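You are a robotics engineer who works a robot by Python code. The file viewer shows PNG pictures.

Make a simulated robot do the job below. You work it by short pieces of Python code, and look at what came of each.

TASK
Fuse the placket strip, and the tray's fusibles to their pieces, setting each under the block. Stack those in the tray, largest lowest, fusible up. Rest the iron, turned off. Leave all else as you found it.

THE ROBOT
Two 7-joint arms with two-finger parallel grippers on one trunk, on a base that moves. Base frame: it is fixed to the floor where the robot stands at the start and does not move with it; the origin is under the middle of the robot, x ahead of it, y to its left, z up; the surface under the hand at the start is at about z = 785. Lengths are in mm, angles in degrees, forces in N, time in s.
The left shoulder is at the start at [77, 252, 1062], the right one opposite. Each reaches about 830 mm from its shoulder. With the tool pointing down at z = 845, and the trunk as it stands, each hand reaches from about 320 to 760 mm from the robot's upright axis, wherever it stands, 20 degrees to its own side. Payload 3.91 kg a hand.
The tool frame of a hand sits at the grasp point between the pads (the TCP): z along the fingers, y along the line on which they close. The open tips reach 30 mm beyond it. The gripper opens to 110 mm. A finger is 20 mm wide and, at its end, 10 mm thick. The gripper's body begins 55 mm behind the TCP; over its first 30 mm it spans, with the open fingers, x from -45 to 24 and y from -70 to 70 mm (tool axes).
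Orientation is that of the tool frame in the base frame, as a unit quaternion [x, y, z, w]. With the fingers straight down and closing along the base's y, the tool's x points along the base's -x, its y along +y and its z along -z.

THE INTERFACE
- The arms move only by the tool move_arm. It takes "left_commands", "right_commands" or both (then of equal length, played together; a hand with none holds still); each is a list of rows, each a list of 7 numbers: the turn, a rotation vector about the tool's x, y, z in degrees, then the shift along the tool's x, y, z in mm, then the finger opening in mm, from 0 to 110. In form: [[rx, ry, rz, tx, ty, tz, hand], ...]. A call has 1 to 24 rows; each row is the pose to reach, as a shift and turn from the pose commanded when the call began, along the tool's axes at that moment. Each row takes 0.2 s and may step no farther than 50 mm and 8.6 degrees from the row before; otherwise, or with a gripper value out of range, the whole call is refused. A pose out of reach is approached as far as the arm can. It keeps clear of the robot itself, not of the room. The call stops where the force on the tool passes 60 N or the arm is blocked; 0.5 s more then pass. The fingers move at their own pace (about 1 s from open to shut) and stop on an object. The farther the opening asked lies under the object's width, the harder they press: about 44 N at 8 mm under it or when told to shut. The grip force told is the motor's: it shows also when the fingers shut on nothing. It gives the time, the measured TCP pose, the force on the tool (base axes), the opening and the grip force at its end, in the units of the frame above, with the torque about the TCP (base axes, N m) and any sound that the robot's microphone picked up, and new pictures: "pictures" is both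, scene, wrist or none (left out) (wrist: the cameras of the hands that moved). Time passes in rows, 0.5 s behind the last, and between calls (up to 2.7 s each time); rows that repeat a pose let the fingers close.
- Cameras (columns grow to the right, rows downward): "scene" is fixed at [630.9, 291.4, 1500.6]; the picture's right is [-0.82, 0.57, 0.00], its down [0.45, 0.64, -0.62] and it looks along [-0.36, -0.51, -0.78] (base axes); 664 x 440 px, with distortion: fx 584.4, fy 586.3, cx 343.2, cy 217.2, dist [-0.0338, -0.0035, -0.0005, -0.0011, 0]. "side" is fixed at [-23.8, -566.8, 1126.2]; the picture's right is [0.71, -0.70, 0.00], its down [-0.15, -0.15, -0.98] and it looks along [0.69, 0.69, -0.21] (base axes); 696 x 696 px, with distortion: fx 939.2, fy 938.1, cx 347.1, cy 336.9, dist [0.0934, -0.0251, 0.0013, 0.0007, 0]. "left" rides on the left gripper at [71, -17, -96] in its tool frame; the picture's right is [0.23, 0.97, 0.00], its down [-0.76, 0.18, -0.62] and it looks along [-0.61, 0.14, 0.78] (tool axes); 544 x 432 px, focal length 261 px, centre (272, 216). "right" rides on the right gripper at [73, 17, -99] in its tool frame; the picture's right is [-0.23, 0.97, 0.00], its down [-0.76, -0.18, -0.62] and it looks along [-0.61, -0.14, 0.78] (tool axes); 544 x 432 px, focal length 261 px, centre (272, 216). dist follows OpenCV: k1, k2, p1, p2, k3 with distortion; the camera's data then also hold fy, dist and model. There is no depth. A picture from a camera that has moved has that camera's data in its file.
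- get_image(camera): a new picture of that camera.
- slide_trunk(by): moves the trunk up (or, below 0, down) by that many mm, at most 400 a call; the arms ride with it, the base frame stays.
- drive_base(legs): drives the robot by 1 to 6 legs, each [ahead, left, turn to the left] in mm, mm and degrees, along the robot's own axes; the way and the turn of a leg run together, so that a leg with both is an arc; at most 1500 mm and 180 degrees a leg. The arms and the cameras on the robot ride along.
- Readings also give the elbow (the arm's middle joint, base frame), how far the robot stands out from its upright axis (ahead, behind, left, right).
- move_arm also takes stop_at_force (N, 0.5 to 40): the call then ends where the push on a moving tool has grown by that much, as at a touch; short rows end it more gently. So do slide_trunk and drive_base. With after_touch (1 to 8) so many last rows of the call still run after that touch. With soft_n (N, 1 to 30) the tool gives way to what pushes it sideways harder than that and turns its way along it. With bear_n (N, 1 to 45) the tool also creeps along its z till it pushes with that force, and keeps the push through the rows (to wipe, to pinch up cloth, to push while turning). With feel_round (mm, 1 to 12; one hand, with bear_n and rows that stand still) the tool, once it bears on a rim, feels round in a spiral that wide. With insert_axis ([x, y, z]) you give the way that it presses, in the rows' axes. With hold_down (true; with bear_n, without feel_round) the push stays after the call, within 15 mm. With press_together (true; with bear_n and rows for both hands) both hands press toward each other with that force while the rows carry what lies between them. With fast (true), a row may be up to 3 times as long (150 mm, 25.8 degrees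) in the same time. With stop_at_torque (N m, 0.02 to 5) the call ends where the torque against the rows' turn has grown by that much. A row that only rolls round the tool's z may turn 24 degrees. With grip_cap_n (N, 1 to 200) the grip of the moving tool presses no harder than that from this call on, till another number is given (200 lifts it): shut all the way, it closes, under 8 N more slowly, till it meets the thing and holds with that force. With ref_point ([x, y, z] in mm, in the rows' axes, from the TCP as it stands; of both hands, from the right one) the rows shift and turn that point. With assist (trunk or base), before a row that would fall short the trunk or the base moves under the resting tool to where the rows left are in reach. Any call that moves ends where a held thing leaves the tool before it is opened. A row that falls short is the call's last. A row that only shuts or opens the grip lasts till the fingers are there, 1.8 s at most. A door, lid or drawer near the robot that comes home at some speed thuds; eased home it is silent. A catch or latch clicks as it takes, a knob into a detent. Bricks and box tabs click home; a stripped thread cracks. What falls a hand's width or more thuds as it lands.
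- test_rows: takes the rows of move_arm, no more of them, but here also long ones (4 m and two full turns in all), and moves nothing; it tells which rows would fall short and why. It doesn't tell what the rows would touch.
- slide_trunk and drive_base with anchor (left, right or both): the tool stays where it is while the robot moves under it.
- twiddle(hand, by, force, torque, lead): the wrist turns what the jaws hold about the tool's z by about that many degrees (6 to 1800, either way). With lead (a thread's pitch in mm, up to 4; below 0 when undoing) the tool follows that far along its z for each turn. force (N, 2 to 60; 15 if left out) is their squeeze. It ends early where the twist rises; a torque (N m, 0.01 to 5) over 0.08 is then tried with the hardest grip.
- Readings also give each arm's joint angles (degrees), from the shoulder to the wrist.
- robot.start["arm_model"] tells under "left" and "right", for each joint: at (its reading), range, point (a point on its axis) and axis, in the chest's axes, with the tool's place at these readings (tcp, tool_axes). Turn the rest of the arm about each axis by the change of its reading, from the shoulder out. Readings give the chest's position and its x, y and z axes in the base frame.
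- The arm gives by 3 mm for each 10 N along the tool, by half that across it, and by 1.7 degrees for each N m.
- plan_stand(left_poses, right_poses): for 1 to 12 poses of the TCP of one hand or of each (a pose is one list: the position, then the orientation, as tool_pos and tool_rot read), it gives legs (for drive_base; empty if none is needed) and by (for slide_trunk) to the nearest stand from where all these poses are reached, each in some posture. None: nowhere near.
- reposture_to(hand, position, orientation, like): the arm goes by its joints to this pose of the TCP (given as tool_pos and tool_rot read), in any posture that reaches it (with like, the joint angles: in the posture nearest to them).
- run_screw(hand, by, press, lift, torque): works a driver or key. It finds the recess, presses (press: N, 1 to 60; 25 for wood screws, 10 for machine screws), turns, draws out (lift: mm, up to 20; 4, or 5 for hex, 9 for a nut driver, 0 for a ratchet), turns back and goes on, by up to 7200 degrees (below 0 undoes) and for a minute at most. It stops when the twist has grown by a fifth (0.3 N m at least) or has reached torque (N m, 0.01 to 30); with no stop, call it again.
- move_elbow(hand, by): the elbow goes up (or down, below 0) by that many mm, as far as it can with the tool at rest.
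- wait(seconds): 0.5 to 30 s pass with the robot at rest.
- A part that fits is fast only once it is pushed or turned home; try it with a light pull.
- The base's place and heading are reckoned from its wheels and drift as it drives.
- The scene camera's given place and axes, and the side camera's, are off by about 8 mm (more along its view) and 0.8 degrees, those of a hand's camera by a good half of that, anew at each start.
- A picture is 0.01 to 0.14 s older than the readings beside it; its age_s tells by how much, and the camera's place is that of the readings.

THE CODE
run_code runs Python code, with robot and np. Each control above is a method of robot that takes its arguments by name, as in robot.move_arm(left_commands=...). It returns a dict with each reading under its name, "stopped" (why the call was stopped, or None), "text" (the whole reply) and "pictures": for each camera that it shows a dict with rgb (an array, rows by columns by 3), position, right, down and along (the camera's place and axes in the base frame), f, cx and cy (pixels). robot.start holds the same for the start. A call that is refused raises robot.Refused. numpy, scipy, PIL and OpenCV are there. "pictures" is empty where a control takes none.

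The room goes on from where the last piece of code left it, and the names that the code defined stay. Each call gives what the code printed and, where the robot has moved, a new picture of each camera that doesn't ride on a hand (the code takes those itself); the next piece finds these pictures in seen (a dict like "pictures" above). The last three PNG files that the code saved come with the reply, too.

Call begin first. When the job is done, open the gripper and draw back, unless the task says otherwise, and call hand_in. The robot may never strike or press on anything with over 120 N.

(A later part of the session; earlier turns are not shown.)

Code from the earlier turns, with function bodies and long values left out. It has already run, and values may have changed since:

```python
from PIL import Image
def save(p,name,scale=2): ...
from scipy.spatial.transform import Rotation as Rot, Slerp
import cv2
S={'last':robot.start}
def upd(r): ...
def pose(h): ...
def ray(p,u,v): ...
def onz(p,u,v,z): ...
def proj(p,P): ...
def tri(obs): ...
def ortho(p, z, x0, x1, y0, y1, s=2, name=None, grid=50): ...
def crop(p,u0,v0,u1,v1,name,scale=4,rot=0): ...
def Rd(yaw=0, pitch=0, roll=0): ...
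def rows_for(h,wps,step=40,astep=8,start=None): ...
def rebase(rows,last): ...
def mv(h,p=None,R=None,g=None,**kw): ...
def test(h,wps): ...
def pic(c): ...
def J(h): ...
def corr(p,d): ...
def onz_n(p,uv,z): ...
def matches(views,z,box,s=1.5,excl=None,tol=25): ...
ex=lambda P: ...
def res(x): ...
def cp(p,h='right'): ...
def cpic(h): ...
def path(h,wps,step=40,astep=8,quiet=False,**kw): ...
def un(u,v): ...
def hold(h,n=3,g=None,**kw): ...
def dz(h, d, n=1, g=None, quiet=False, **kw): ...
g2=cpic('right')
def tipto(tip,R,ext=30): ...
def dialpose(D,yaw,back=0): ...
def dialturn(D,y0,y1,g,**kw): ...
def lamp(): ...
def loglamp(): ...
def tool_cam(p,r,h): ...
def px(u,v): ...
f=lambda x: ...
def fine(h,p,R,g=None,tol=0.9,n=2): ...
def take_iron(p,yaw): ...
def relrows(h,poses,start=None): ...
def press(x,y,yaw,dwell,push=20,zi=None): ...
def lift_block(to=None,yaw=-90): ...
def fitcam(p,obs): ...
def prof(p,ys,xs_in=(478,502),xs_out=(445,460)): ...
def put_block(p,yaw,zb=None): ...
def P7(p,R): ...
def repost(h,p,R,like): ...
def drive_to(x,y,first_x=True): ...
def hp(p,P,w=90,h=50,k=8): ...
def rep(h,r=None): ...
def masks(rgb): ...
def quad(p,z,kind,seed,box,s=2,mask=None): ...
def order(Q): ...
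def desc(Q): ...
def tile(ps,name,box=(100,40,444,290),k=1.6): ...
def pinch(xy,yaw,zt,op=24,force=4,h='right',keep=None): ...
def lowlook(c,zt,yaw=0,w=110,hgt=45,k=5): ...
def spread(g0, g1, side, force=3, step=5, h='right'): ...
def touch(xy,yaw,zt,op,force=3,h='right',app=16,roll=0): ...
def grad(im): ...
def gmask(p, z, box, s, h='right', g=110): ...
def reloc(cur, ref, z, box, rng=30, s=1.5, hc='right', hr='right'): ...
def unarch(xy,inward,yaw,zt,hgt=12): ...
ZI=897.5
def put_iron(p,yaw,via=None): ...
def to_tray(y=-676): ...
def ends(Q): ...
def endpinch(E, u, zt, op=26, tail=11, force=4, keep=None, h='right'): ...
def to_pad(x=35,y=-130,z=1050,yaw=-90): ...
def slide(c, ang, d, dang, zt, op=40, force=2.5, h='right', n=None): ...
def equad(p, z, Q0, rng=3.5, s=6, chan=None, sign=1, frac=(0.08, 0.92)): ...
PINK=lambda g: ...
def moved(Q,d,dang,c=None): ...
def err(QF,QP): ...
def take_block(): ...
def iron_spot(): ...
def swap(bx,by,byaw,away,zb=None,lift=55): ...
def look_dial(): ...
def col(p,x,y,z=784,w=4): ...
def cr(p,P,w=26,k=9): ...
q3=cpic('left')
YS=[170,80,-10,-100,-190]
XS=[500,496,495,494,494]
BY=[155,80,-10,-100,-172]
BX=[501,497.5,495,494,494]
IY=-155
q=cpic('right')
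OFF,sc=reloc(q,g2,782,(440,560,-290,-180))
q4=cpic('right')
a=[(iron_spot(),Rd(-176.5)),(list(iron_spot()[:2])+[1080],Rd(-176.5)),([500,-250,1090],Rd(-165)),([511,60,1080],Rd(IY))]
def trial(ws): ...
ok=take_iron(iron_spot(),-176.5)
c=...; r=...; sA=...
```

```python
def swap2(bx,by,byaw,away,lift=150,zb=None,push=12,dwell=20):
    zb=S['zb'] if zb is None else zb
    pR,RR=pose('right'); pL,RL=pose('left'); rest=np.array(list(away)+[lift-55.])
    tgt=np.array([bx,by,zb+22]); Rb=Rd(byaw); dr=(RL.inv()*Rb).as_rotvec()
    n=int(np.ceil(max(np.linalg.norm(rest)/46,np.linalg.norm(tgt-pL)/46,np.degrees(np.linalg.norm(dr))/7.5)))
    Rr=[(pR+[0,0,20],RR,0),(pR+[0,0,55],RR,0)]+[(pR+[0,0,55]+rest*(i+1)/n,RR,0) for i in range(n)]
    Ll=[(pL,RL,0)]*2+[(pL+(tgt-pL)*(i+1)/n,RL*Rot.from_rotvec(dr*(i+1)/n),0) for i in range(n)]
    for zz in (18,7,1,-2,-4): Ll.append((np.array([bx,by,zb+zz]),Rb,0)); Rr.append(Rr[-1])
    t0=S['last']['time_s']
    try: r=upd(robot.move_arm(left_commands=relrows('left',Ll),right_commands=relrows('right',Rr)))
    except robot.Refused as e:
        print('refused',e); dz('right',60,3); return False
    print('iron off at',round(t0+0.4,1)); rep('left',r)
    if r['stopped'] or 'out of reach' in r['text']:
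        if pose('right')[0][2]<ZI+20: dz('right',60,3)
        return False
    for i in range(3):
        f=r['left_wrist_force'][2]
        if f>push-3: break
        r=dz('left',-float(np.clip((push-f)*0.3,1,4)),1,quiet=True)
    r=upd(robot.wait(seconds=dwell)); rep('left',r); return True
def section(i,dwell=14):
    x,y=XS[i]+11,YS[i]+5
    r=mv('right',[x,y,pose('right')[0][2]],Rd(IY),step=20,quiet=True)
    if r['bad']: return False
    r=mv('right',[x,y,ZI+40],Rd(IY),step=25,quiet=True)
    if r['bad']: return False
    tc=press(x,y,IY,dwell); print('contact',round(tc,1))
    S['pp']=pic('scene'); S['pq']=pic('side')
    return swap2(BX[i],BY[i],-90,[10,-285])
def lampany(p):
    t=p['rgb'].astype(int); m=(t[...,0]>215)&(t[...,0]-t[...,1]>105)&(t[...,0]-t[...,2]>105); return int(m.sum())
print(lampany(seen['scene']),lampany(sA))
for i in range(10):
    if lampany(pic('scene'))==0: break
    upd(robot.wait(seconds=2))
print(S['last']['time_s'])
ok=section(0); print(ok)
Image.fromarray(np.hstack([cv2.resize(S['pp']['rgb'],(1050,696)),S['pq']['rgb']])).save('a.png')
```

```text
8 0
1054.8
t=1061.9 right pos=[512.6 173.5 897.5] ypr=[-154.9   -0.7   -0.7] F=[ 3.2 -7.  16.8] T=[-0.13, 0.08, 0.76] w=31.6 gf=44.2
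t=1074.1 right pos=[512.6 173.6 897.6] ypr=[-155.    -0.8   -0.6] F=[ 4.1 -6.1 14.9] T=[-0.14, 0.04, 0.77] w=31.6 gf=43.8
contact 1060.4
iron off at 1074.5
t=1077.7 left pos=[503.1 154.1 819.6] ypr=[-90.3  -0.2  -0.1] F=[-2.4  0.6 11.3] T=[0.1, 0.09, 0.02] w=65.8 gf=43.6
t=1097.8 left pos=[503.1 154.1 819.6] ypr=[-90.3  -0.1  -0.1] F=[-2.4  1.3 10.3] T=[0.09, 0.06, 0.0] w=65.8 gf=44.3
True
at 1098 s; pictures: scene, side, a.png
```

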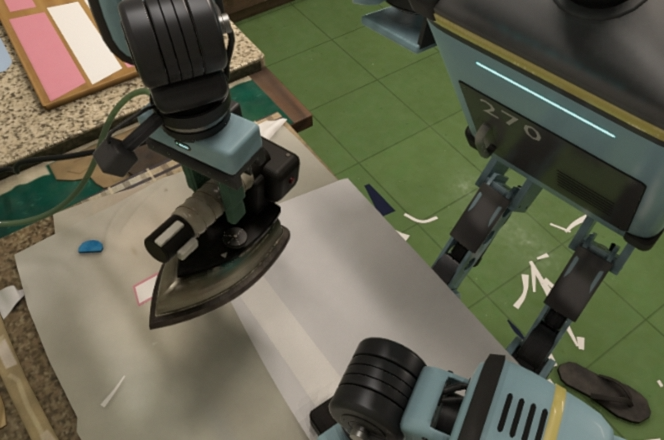

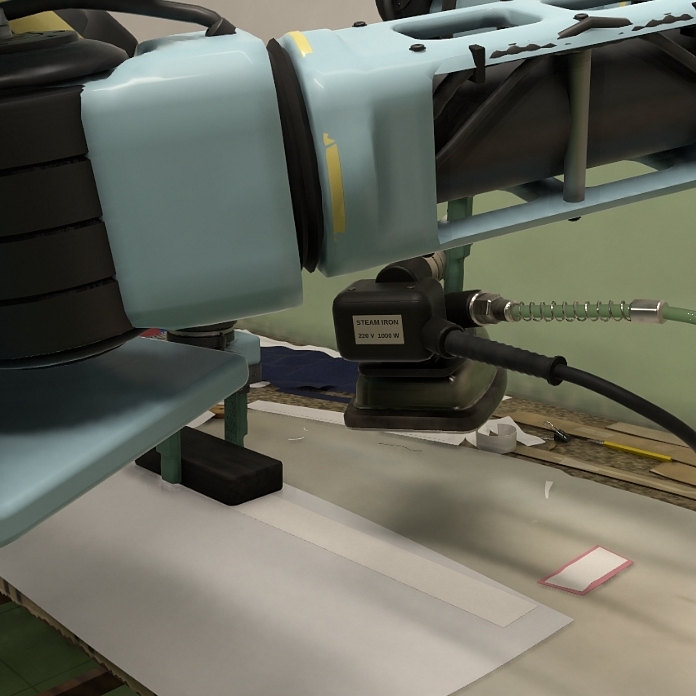

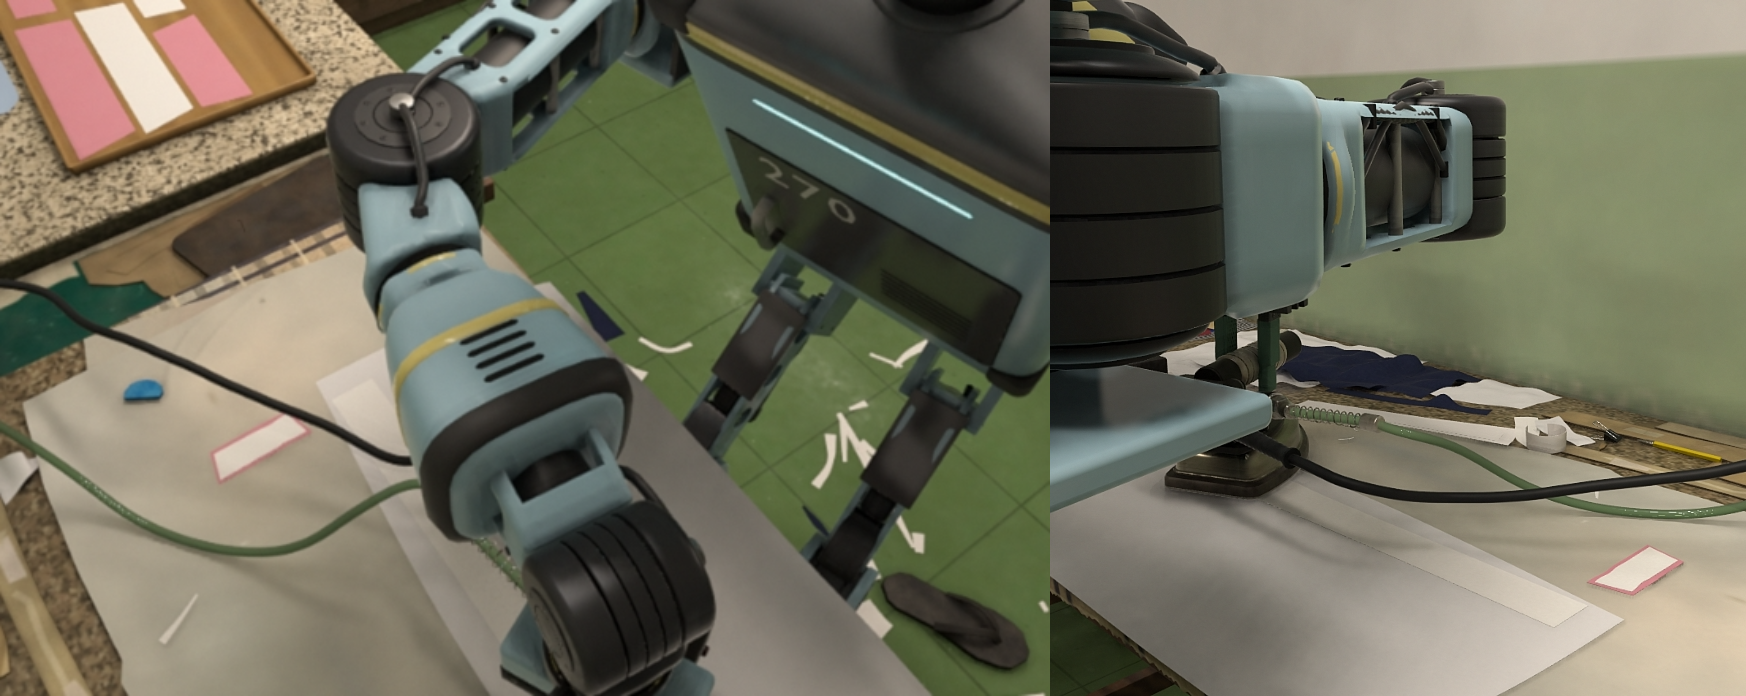

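```python
def next_park(i):
    dz('left',8,2,quiet=True); dz('left',48,2,quiet=True)
    mv('left',[BX[i],BY[i]+278,872],Rd(-90),quiet=True)
def ready(n=10):
    for j in range(n):
        if lampany(pic('scene'))==0: break
        upd(robot.wait(seconds=2))
    print('ready at',S['last']['time_s'])
next_park(1)
sd1=pic('side'); sc1=pic('scene')
ready()
ok=section(1); print(ok)
Image.fromarray(np.hstack([cv2.resize(sd1['rgb'][400:696,100:620],None,fx=2,fy=2,interpolation=cv2.INTER_CUBIC)])).save('a.png')
Image.fromarray(np.hstack([cv2.resize(S['pp']['rgb'],(1050,696)),S['pq']['rgb']])).save('b.png')
```

```text
ready at 1101.9
t=1111.0 right pos=[507.3  85.8 898.9] ypr=[-155.2   -0.7   -0.9] F=[ 2.6 -6.5 17.6] T=[0.28, 0.25, 0.36] w=31.2 gf=43.8
t=1122.8 right pos=[507.3  85.8 898.9] ypr=[-155.2   -0.8   -0.9] F=[ 3.1 -7.2 15.8] T=[0.34, 0.22, 0.41] w=31.2 gf=43.8
contact 1109.1
iron off at 1123.2
t=1126.3 left pos=[499.7  79.6 819.4] ypr=[-89.8  -0.1  -0.1] F=[-1.6 -0.2  8.8] T=[0.2, 0.06, 0.02] w=65.8 gf=43.9
t=1146.8 left pos=[499.7  79.3 819.4] ypr=[-89.8  -0.1  -0.1] F=[-2.   0.1 10.2] T=[0.17, 0.1, -0.01] w=65.8 gf=43.5
True
at 1147 s; pictures: scene, side, a.png, b.png
```

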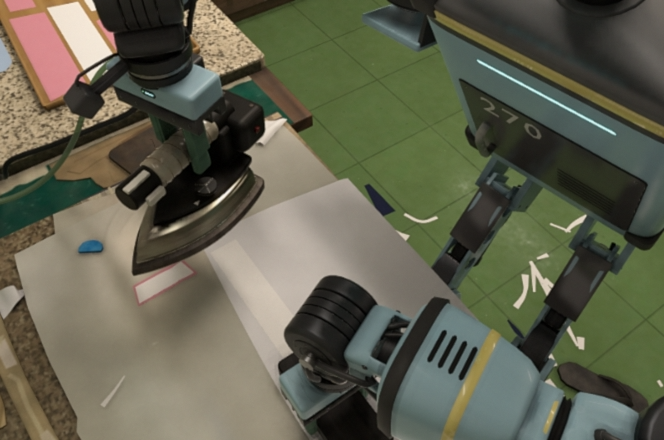

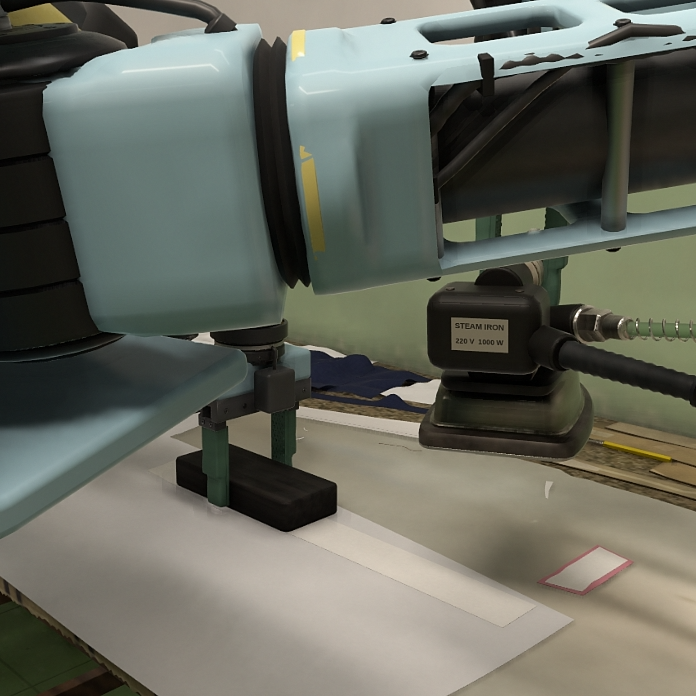

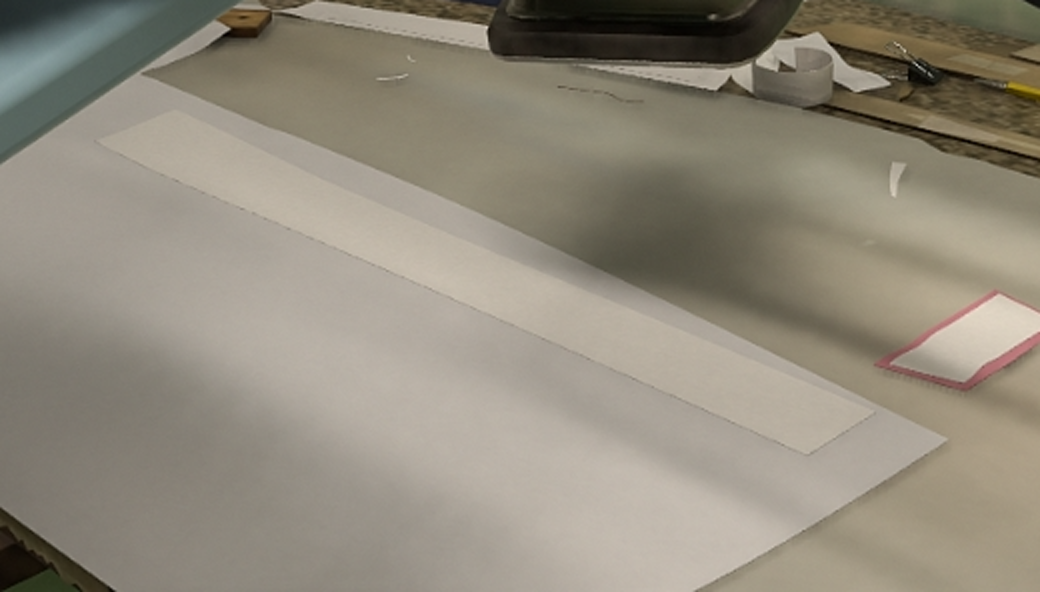

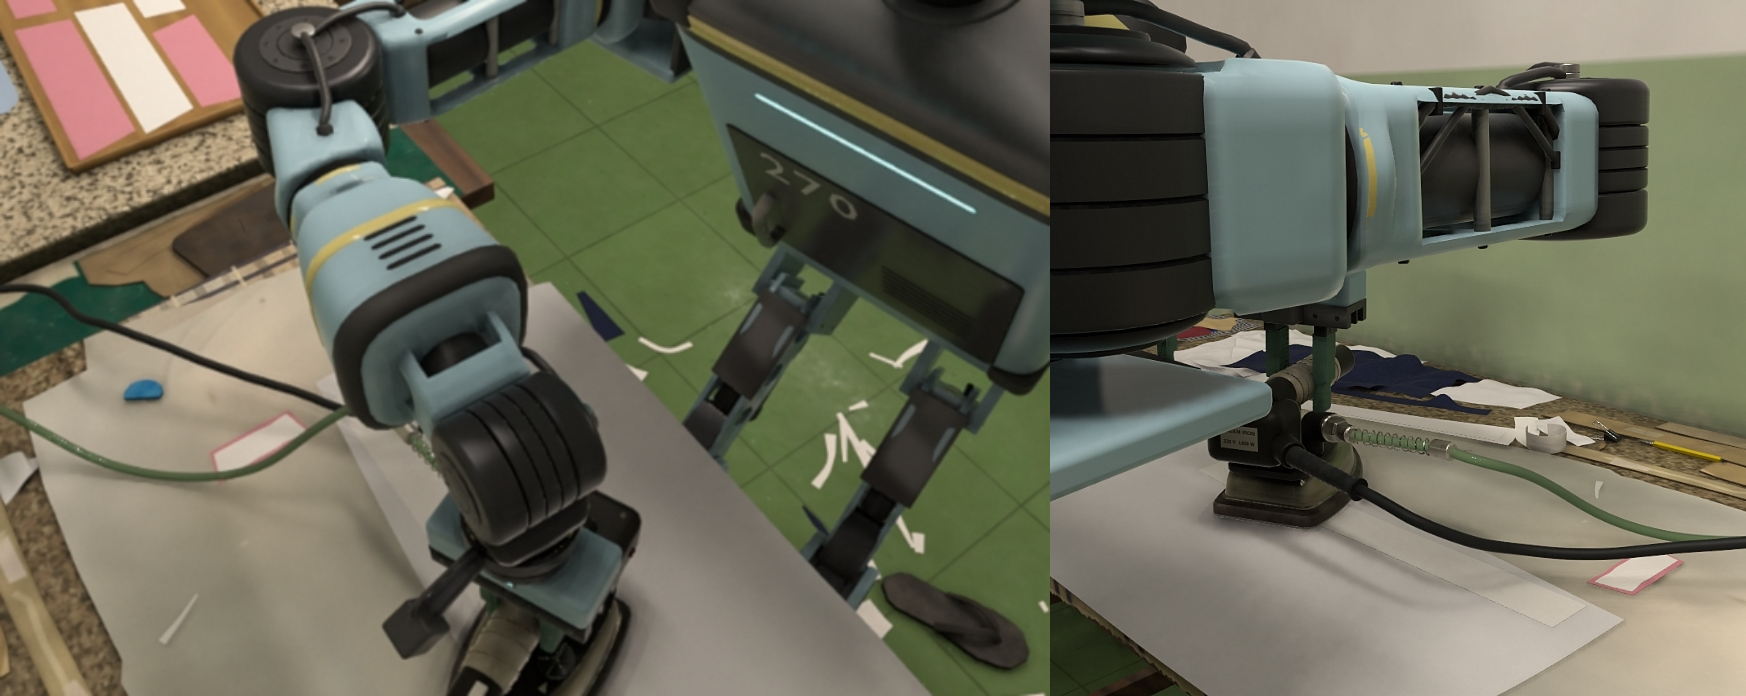

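```python
def cop(r,W0,yaw):
    F=np.array(r['right_wrist_force'])-W0[0]; T=np.array(r['right_wrist_torque'])-W0[1]; h=0.114
    yc=(T[0]-h*F[1])/F[2]; xc=(-T[1]-h*F[0])/F[2]
    a=np.radians(yaw+180); return np.array([xc*np.cos(a)+yc*np.sin(a),-xc*np.sin(a)+yc*np.cos(a)])*1000,F,T
def press2(x,y,yaw,dwell,N=40,along=-10,zi=None):
    zi=ZI if zi is None else zi
    mv('right',[x,y,zi+12],Rd(yaw),quiet=True,step=20); fine('right',np.array([x,y,zi+12]),Rd(yaw))
    r=upd(robot.move_arm(right_commands=[[0,0,0,0,0,0,0]]*4)); W0=(np.array(r['right_wrist_force']),np.array(r['right_wrist_torque']))
    t0=r['time_s']; z=pose('right')[0][2]
    r=dz('right',-(z-zi+N*0.17),5,quiet=True); tc=t0+0.9
    a=np.radians(yaw+180); c0=along/1000*np.array([np.cos(a),np.sin(a)])
    for i in range(3):
        c,F,T=cop(r,W0,yaw); print('  cop',c.round(0),'F',F.round(1),'T',T.round(2),'z',r['right_tool_pos'][2])
        if abs(F[2]-N)<4 and np.hypot(F[0],F[1])<2.5 and abs(c[1])<8 and abs(c[0]-along)<14: break
        d=np.array([F[0]*0.16,F[1]*0.16,np.clip(-(N-F[2])*0.24,-6,6)])
        w=np.clip((T-np.array([N*c0[1],-N*c0[0],0]))*1.4,-1.5,1.5)
        Ri=pose('right')[1].inv()
        r=upd(robot.move_arm(right_commands=[[float(v) for v in list(Ri.apply(w))+list(Ri.apply(d))]+[0]]))
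    left=dwell-(r['time_s']-tc)-0.3
    if left>0.5: r=upd(robot.wait(seconds=float(left)))
    c,F,T=cop(r,W0,yaw); print('  end cop',c.round(0),'F',F.round(1)); rep('right',r)
    return tc
YS=[170,80,10,-58,-125,-190]; XS=[500,496,495,494,494,494]
BY=[155,80,10,-58,-125,-172]; BX=[501,497.5,495,494,494,494]
def section(i,dwell=14,d=np.zeros(2)):
    x,y=XS[i]+11+d[0],YS[i]+5+d[1]
    r=mv('right',[x,y,pose('right')[0][2]],Rd(IY),step=20,quiet=True)
    if r['bad']: return False
    r=mv('right',[x,y,ZI+40],Rd(IY),step=25,quiet=True)
    if r['bad']: return False
    tc=press2(x,y,IY,dwell); print('contact',round(tc,1))
    S['pp']=pic('scene'); S['pq']=pic('side')
    return swap2(BX[i]+d[0]-1,BY[i]+d[1],-90,[10,-285])
next_park(2); ready()
ok=section(2); print(ok)
Image.fromarray(np.hstack([cv2.resize(S['pp']['rgb'],(1050,696)),S['pq']['rgb']])).save('b.png')
```

```text
ready at 1150.2
  cop [-9. 39.] F [ 0.6 -2.9 19.2] T [0.3 0.4 0.1] z 899.6
  cop [-15.  11.] F [ 0.8 -1.4 28.4] T [-0.1  0.4  0.1] z 899.4
  cop [-15.  12.] F [ 1.3 -2.3 32.8] T [-0.1  0.5  0.1] z 899.4
  end cop [-9.  2.] F [-0.2 -0.7 36.3]
t=1171.6 right pos=[508.9  15.1 899.3] ypr=[-154.9   -0.2   -1.3] F=[ 0.8 -1.3 14.6] T=[-0.09, 0.21, 0.12] w=31.4 gf=44.2
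contact 1157.8
iron off at 1172.0
t=1175.1 left pos=[498.    8.4 820.5] ypr=[-89.8  -0.2   0.2] F=[ 0.   0.  13.4] T=[0.1, 0.03, 0.02] w=65.8 gf=44.2
t=1195.2 left pos=[498.    8.3 820.6] ypr=[-89.8  -0.2   0.2] F=[ 0.   0.3 12.2] T=[0.09, 0.03, 0.02] w=65.8 gf=43.9
True
at 1195 s; pictures: scene, side, b.png
```

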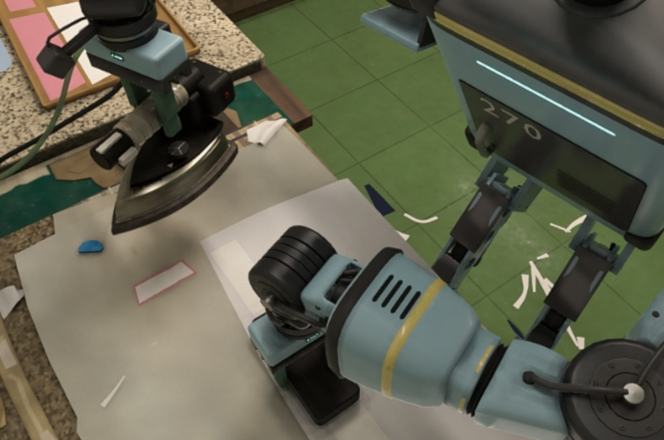

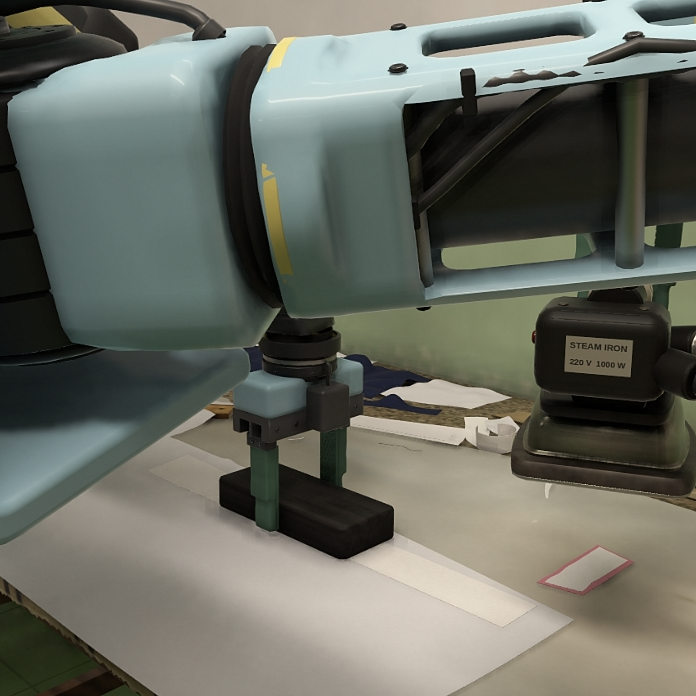

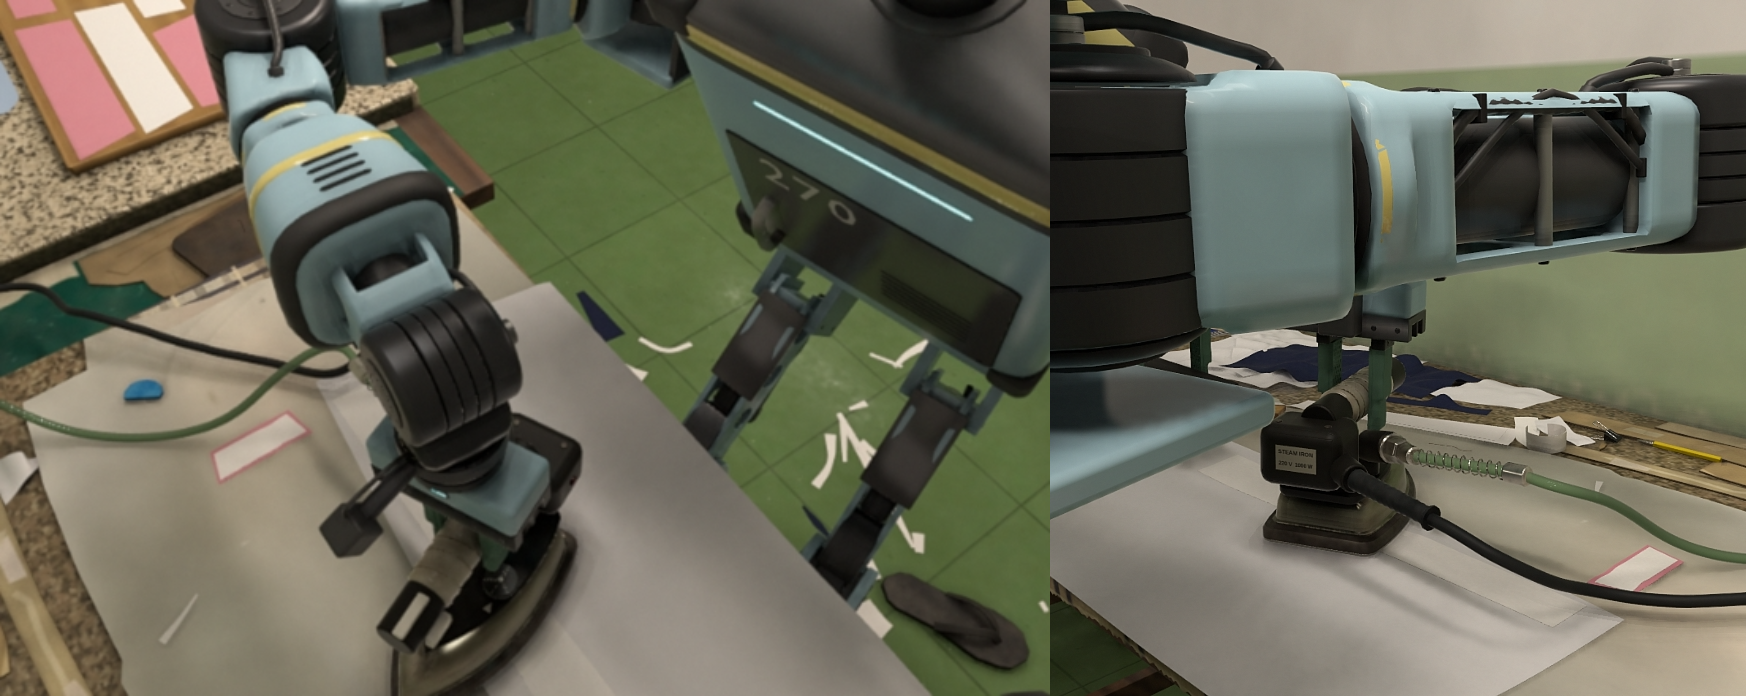

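```python
next_park(3)
mv('left',[480,260,960],Rd(-90),quiet=True)
mv('right',[560,-180,1050],Rd(IY+5),step=20,quiet=True)
r=upd(robot.drive_base(legs=[[0,0,-14]])); print(r['robot x, y, heading'],r['stopped'])
mv('right',[520,-330,1050],Rd(IY),step=20); J('right')
mv('left',[560,-20,1000],Rd(-90),quiet=True); q5=cpic('left')
ortho(q5,783,420,570,-270,100,s=3,grid=20,name='b.png')
mv('left',[BX[3],BY[3]+278,872],Rd(-90),quiet=True)
for i in (3,4,5):
    test('left',[([BX[i],BY[i]+278,870],Rd(-90)),([BX[i],BY[i],815],Rd(-90))])
    x,y=XS[i]+11,YS[i]+5
    test('right',[([x,y,1050],Rd(IY)),([x,y,888],Rd(IY)),([x,y,950],Rd(IY)),([x+10,y-285,1050],Rd(IY))])
```

```text
[13.4, -12.8, -3.0] None
t=1204.3 right pos=[ 518.8 -330.7 1050.1] ypr=[-155.4   -0.1   -0.1] F=[ -0.3   0.1 -20.4] T=[0.19, -0.09, 0.08] w=31.4 gf=43.9
right [133.0, 50.7, -84.1, 96.8, -79.4, 104.8, 20.1] elbow [287.7, -519.9, 1157.5] chest [70.5, -16.1, 1109.4] base [13.4, -12.9, -3.0]
every row is in reach
every row is in reach
every row is in reach
every row is in reach
every row is in reach
every row is in reach
at 1208 s; pictures: scene, side, b.png
```

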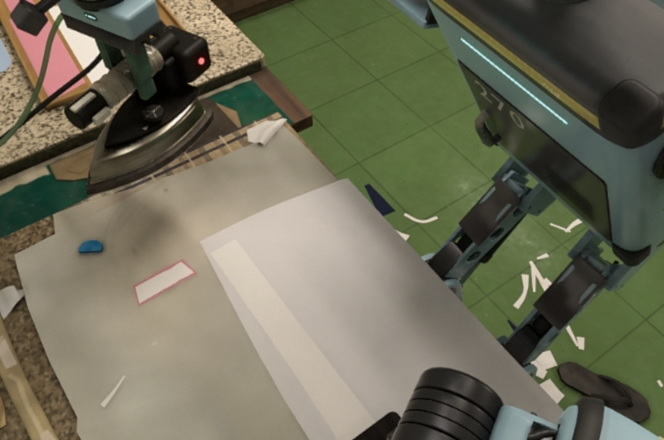

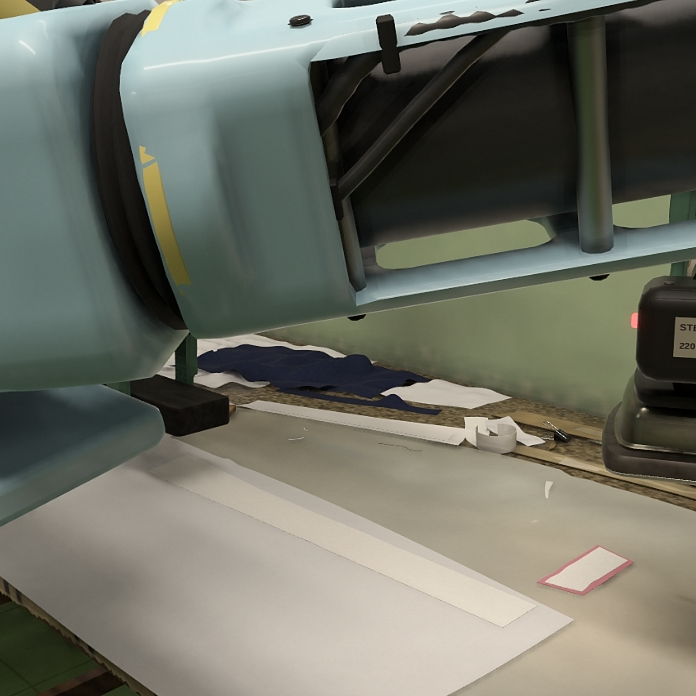

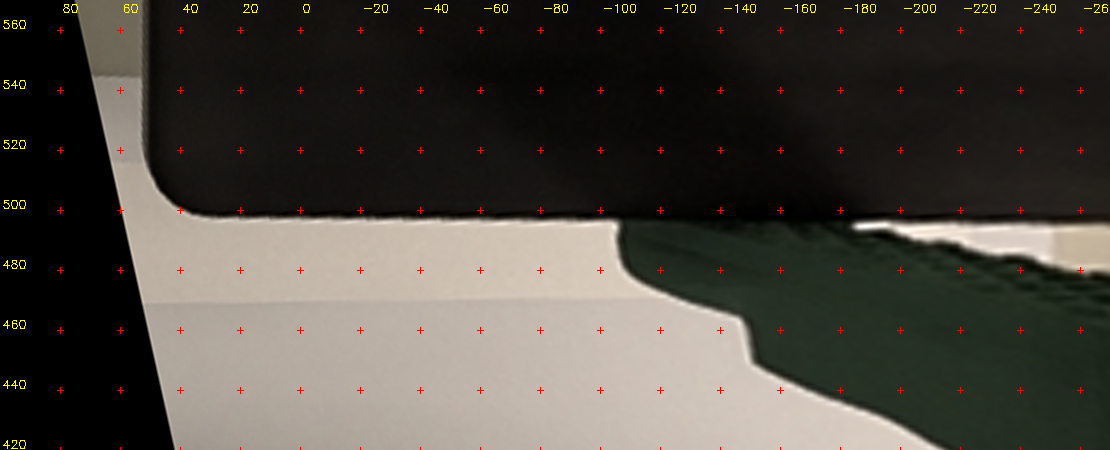

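```python
IROLL=-1.1
def press2(x,y,yaw,dwell,N=40,along=-10,zi=None):
    global IROLL
    zi=ZI if zi is None else zi; R=Rd(yaw,0,IROLL)
    mv('right',[x,y,zi+12],R,quiet=True,step=20); fine('right',np.array([x,y,zi+12]),R)
    r=upd(robot.move_arm(right_commands=[[0,0,0,0,0,0,0]]*4)); W0=(np.array(r['right_wrist_force']),np.array(r['right_wrist_torque']))
    t0=r['time_s']; z=pose('right')[0][2]
    r=dz('right',-(z-zi+N*0.3),6,quiet=True); tc=t0+0.9
    a=np.radians(yaw+180); c0=along/1000*np.array([np.cos(a),np.sin(a)])
    for i in range(3):
        c,F,T=cop(r,W0,yaw); print('  cop',c.round(0),'F',F.round(1),'T',T.round(2),'z',r['right_tool_pos'][2])
        if abs(F[2]-N)<5 and np.hypot(F[0],F[1])<3 and abs(c[1])<9 and abs(c[0]-along)<16: break
        d=np.array([F[0]*0.16,F[1]*0.16,np.clip(-(N-F[2])*0.35,-6,6)])
        w=np.clip((T-np.array([N*c0[1],-N*c0[0],0]))*1.4,-1.5,1.5)
        Ri=pose('right')[1].inv()
        r=upd(robot.move_arm(right_commands=[[float(v) for v in list(Ri.apply(w))+list(Ri.apply(d))]+[0]]))
    left=dwell-(r['time_s']-tc)-0.3
    if left>0.5: r=upd(robot.wait(seconds=float(left)))
    c,F,T=cop(r,W0,yaw); print('  end cop',c.round(0),'F',F.round(1)); rep('right',r)
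    return tc
D=np.array([-2.,-2.])
ready(); ok=section(3,d=D); print(ok); pa=S['pp']
if ok:
    next_park(4); ready(); ok=section(4,d=D); print(ok)
Image.fromarray(np.hstack([pa['rgb'],S['pp']['rgb']])).save('b.png')
```

```text
ready at 1210.2
  cop [-21.   9.] F [ 2.5 -0.9 30.2] T [-0.1  0.4  0. ] z 898.6
  cop [-14.   6.] F [ 1.7 -0.9 38. ] T [-0.1  0.4 -0. ] z 898.4
  end cop [-16.   5.] F [ 2.1 -0.7 35.1]
t=1232.6 right pos=[503.3 -53.  898.5] ypr=[-154.9   -0.3   -1.5] F=[ 2.4 -1.6 13.4] T=[-0.12, 0.2, 0.24] w=31.4 gf=43.7
contact 1218.9
iron off at 1233.0
t=1236.3 left pos=[492.  -61.2 820.1] ypr=[-90.   -0.1   0.4] F=[-0.1  0.2 10.7] T=[0.11, 0.01, 0.0] w=65.8 gf=43.9
t=1256.4 left pos=[491.9 -61.2 820.1] ypr=[-90.   -0.    0.3] F=[ 0.8  1.  10.4] T=[0.09, 0.04, 0.0] w=65.8 gf=44.0
True
ready at 1261.7
  cop [-17.  15.] F [ 2.2 -1.6 30.8] T [0.  0.4 0. ] z 898.4
  cop [-8. 17.] F [ 0.9 -3.6 36.4] T [0.  0.4 0. ] z 898.3
  cop [-10.  10.] F [ 1.4 -2.  37. ] T [-0.1  0.3 -0.1] z 898.2
  end cop [-4.  8.] F [-0.7 -1.8 39.7]
t=1284.3 right pos=[ 504.9 -121.3  899.9] ypr=[-154.9   -0.7   -2. ] F=[-0.6 -1.6 19.1] T=[0.1, 0.23, 0.03] w=31.3 gf=44.1
contact 1270.6
iron off at 1284.7
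t=1288.0 left pos=[ 493.8 -129.1  820.4] ypr=[-90.2  -0.    0. ] F=[-0.4  2.4 11.4] T=[0.09, -0.07, 0.04] w=65.8 gf=43.7
t=1308.0 left pos=[ 493.7 -129.1  820.5] ypr=[-90.2  -0.    0. ] F=[ 0.   1.5 10.7] T=[0.13, -0.05, -0.01] w=65.8 gf=43.6
True
at 1308 s; pictures: scene, side, b.png
```

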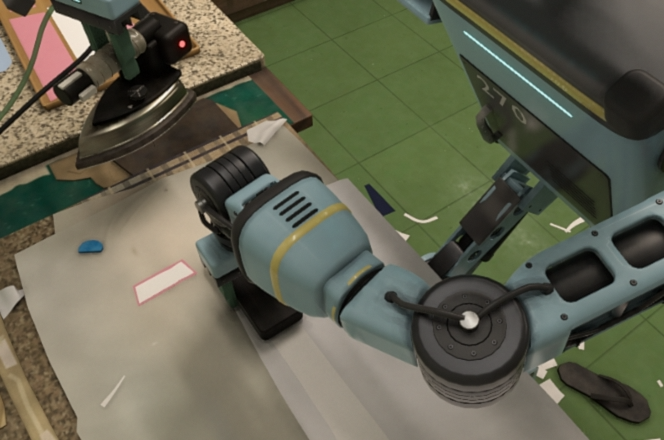

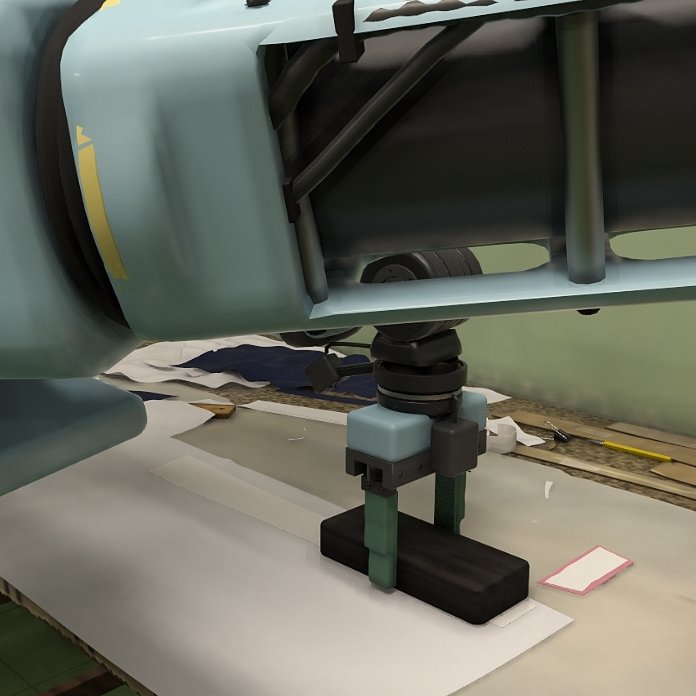

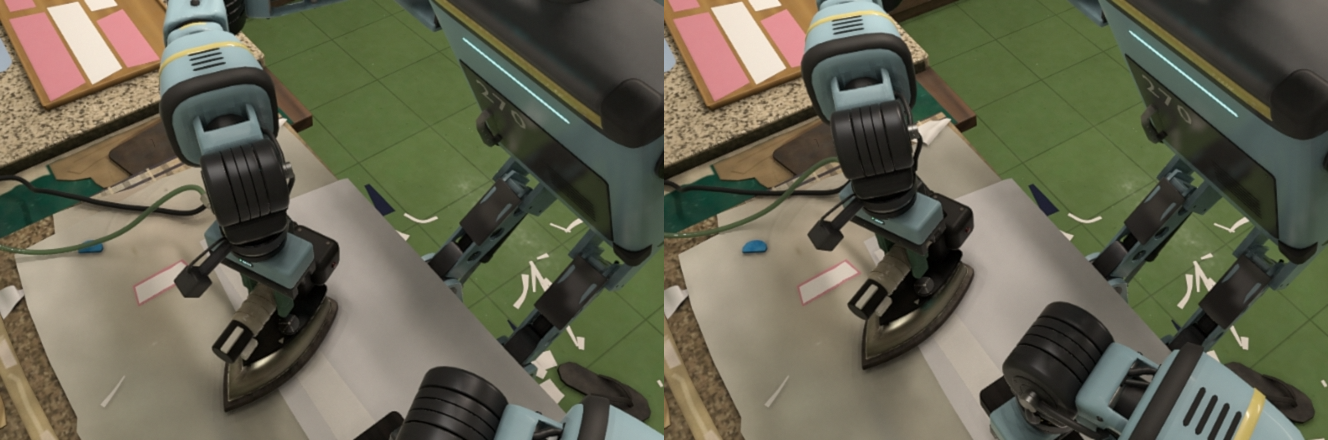

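```python
IROLL=-2.1
next_park(5); ready(); ok=section(5,d=D); print(ok); pa=S['pp']
dz('left',8,2,quiet=True); dz('left',48,2,quiet=True)
mv('left',[540,60,885],Rd(-60),quiet=True); mv('left',[590,70,872],Rd(0),quiet=True)
test('left',[([591,-220,840],Rd(0)),([591,-220,815],Rd(0))])
Image.fromarray(np.hstack([cv2.resize(S['pp']['rgb'],(1050,696)),S['pq']['rgb']])).save('b.png')
```

```text
ready at 1311.9
  cop [-8. -1.] F [-0.8 -0.2 33.4] T [-0.2  0.3 -0.1] z 899.0
  cop [-9.  8.] F [ 0.5 -2.7 36.7] T [-0.2  0.4 -0.1] z 899.0
  end cop [-9.  3.] F [ 0.5 -1.1 35.9]
t=1334.5 right pos=[ 502.4 -186.6  899. ] ypr=[-155.    -0.2   -2. ] F=[ 0.2 -0.8 14.5] T=[-0.1, 0.17, -0.04] w=31.3 gf=43.9
contact 1320.8
iron off at 1334.9
t=1338.1 left pos=[ 493.2 -174.3  819.7] ypr=[-90.2  -0.2   0.2] F=[ 0.6 -1.5 11.6] T=[0.17, 0.01, 0.01] w=65.8 gf=43.1
t=1358.1 left pos=[ 493.1 -174.4  819.7] ypr=[-90.2  -0.1   0.2] F=[-0.1 -1.2 10.4] T=[0.13, 0.02, 0.05] w=65.8 gf=44.0
True
left hand would fall short: row 1, 2 (row 1: the arm would meet the robot's body; short by 72.0 mm and 0.0 degrees; no clear posture reaches the last pose from here; it does with the base 71.0 mm ahead and -71.0 to the left; it does with the tool turned by [-21.0, -21.0, 0.0] degrees about the base axes; with assist the robot looks for a place from which the rows are in reach)
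at 1364 s; pictures: scene, side, b.png
```

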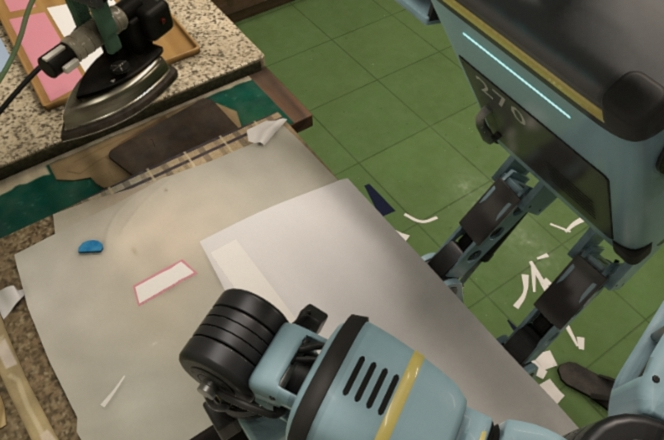

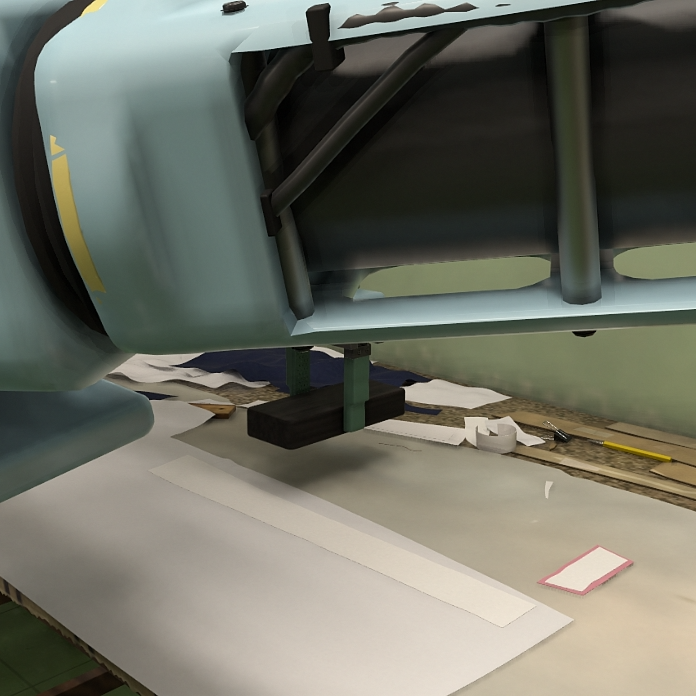

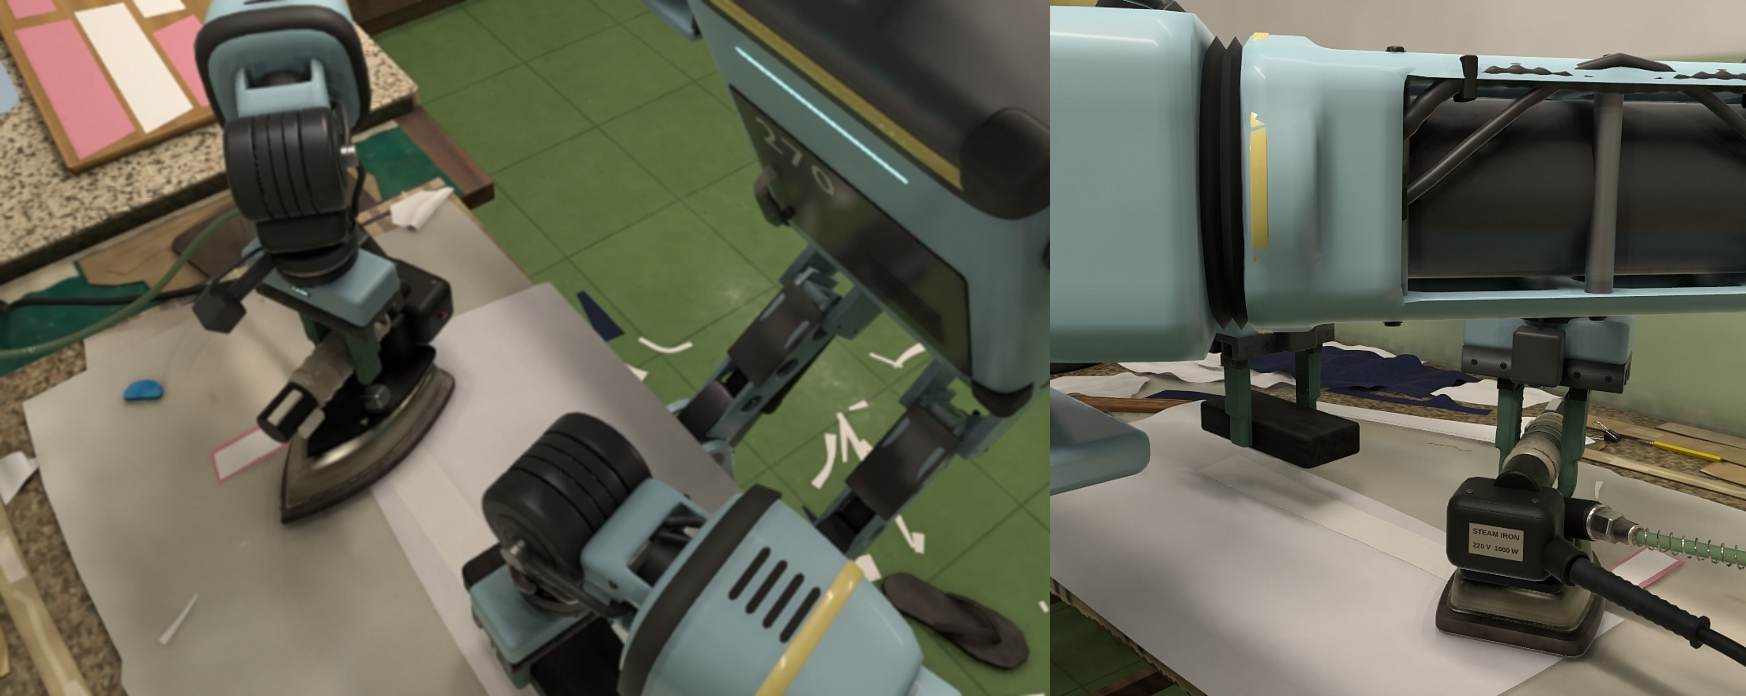

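```python
def put_iron2(p,yaw=-176.5):
    p=np.array(p,float); R=Rd(yaw,0,IROLL)
    path('right',[(p+[0,0,150],R),(p+[0,0,85],R)],step=25,astep=5,quiet=True)
    mv('right',p+[0,0,18],R,step=15,quiet=True); fine('right',p+[0,0,18],R)
    r=dz('right',-(pose('right')[0][2]-p[2]-3),4,quiet=True)
    for i in range(10):
        if r['right_wrist_force'][2]>-5: break
        r=dz('right',-2,1,quiet=True)
    rep('right',r); out=pose('right')
    hold('right',2,58)
    dz('right',100,4,quiet=True)
    return out
OFF=np.array([2.2,1.3])
IR=put_iron2(list(np.array([419,-522.5])+OFF)+[847.5]); IRW=IR[0][:2]-OFF; IROLL=0; print(IRW)
mv('left',[480,60,900],Rd(-50),quiet=True); mv('left',[360,0,890],Rd(-106),quiet=True)
put_block(np.array([357,-7.5])+OFF,-106,zb=S['zb']+0.5)
mv('left',[440,140,1030],Rd(-90),100,quiet=True); q6=cpic('left')
mv('left',[420,230,1010],Rd(-60),100,quiet=True)
mv('right',[500,-350,1010],Rd(-130),58,quiet=True)
mv('right',[520,-270,950],Rd(-90),60,quiet=True); q=cpic('right')
OFF2,sc=reloc(q,g2,782,(440,560,-290,-180)); print(OFF2,sc)
mv('right',[440,-150,980],Rd(-10),100,quiet=True); q7=cpic('right')
mv('right',[670,-250,1040],Rd(0),110,quiet=True); q8=cpic('right')
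a1=ortho(q6,783,420,570,-270,250,s=2.4,grid=0); a2=ortho(q7,783,420,570,-270,250,s=2.4,grid=0); a0=ortho(q3,783,420,570,-270,250,s=2.4,grid=0)
Image.fromarray(np.vstack([a0,a1,a2])).save('a.png'); save(q8,'b.png')
```

```text
t=1372.3 right pos=[ 420.3 -521.3  849. ] ypr=[-176.6    0.5   -2.1] F=[ 0.3 -2.8 -1.1] T=[-0.02, 0.16, 0.17] w=31.3 gf=44.4
t=1375.1 right pos=[ 420.4 -521.3  849.1] ypr=[-176.4    0.3   -1.8] F=[ 1.1 -0.8 -0.8] T=[0.03, 0.01, 0.02] w=58.0 gf=0.0
[ 418.1 -522.6]
t=1383.9 left pos=[361.1  -4.1 820. ] ypr=[-105.8   -0.     0.2] F=[ 0.9 -0.5  0.8] T=[0.03, 0.05, -0.04] w=65.8 gf=44.1
t=1384.8 left pos=[361.   -4.2 820.1] ypr=[-105.8   -0.     0.2] F=[ 0.2 -0.7 -0.3] T=[0.02, 0.0, 0.02] w=91.4 gf=0.1
[4.  2.7] 0.5153494477272034
at 1397 s; pictures: scene, side, a.png, b.png
```

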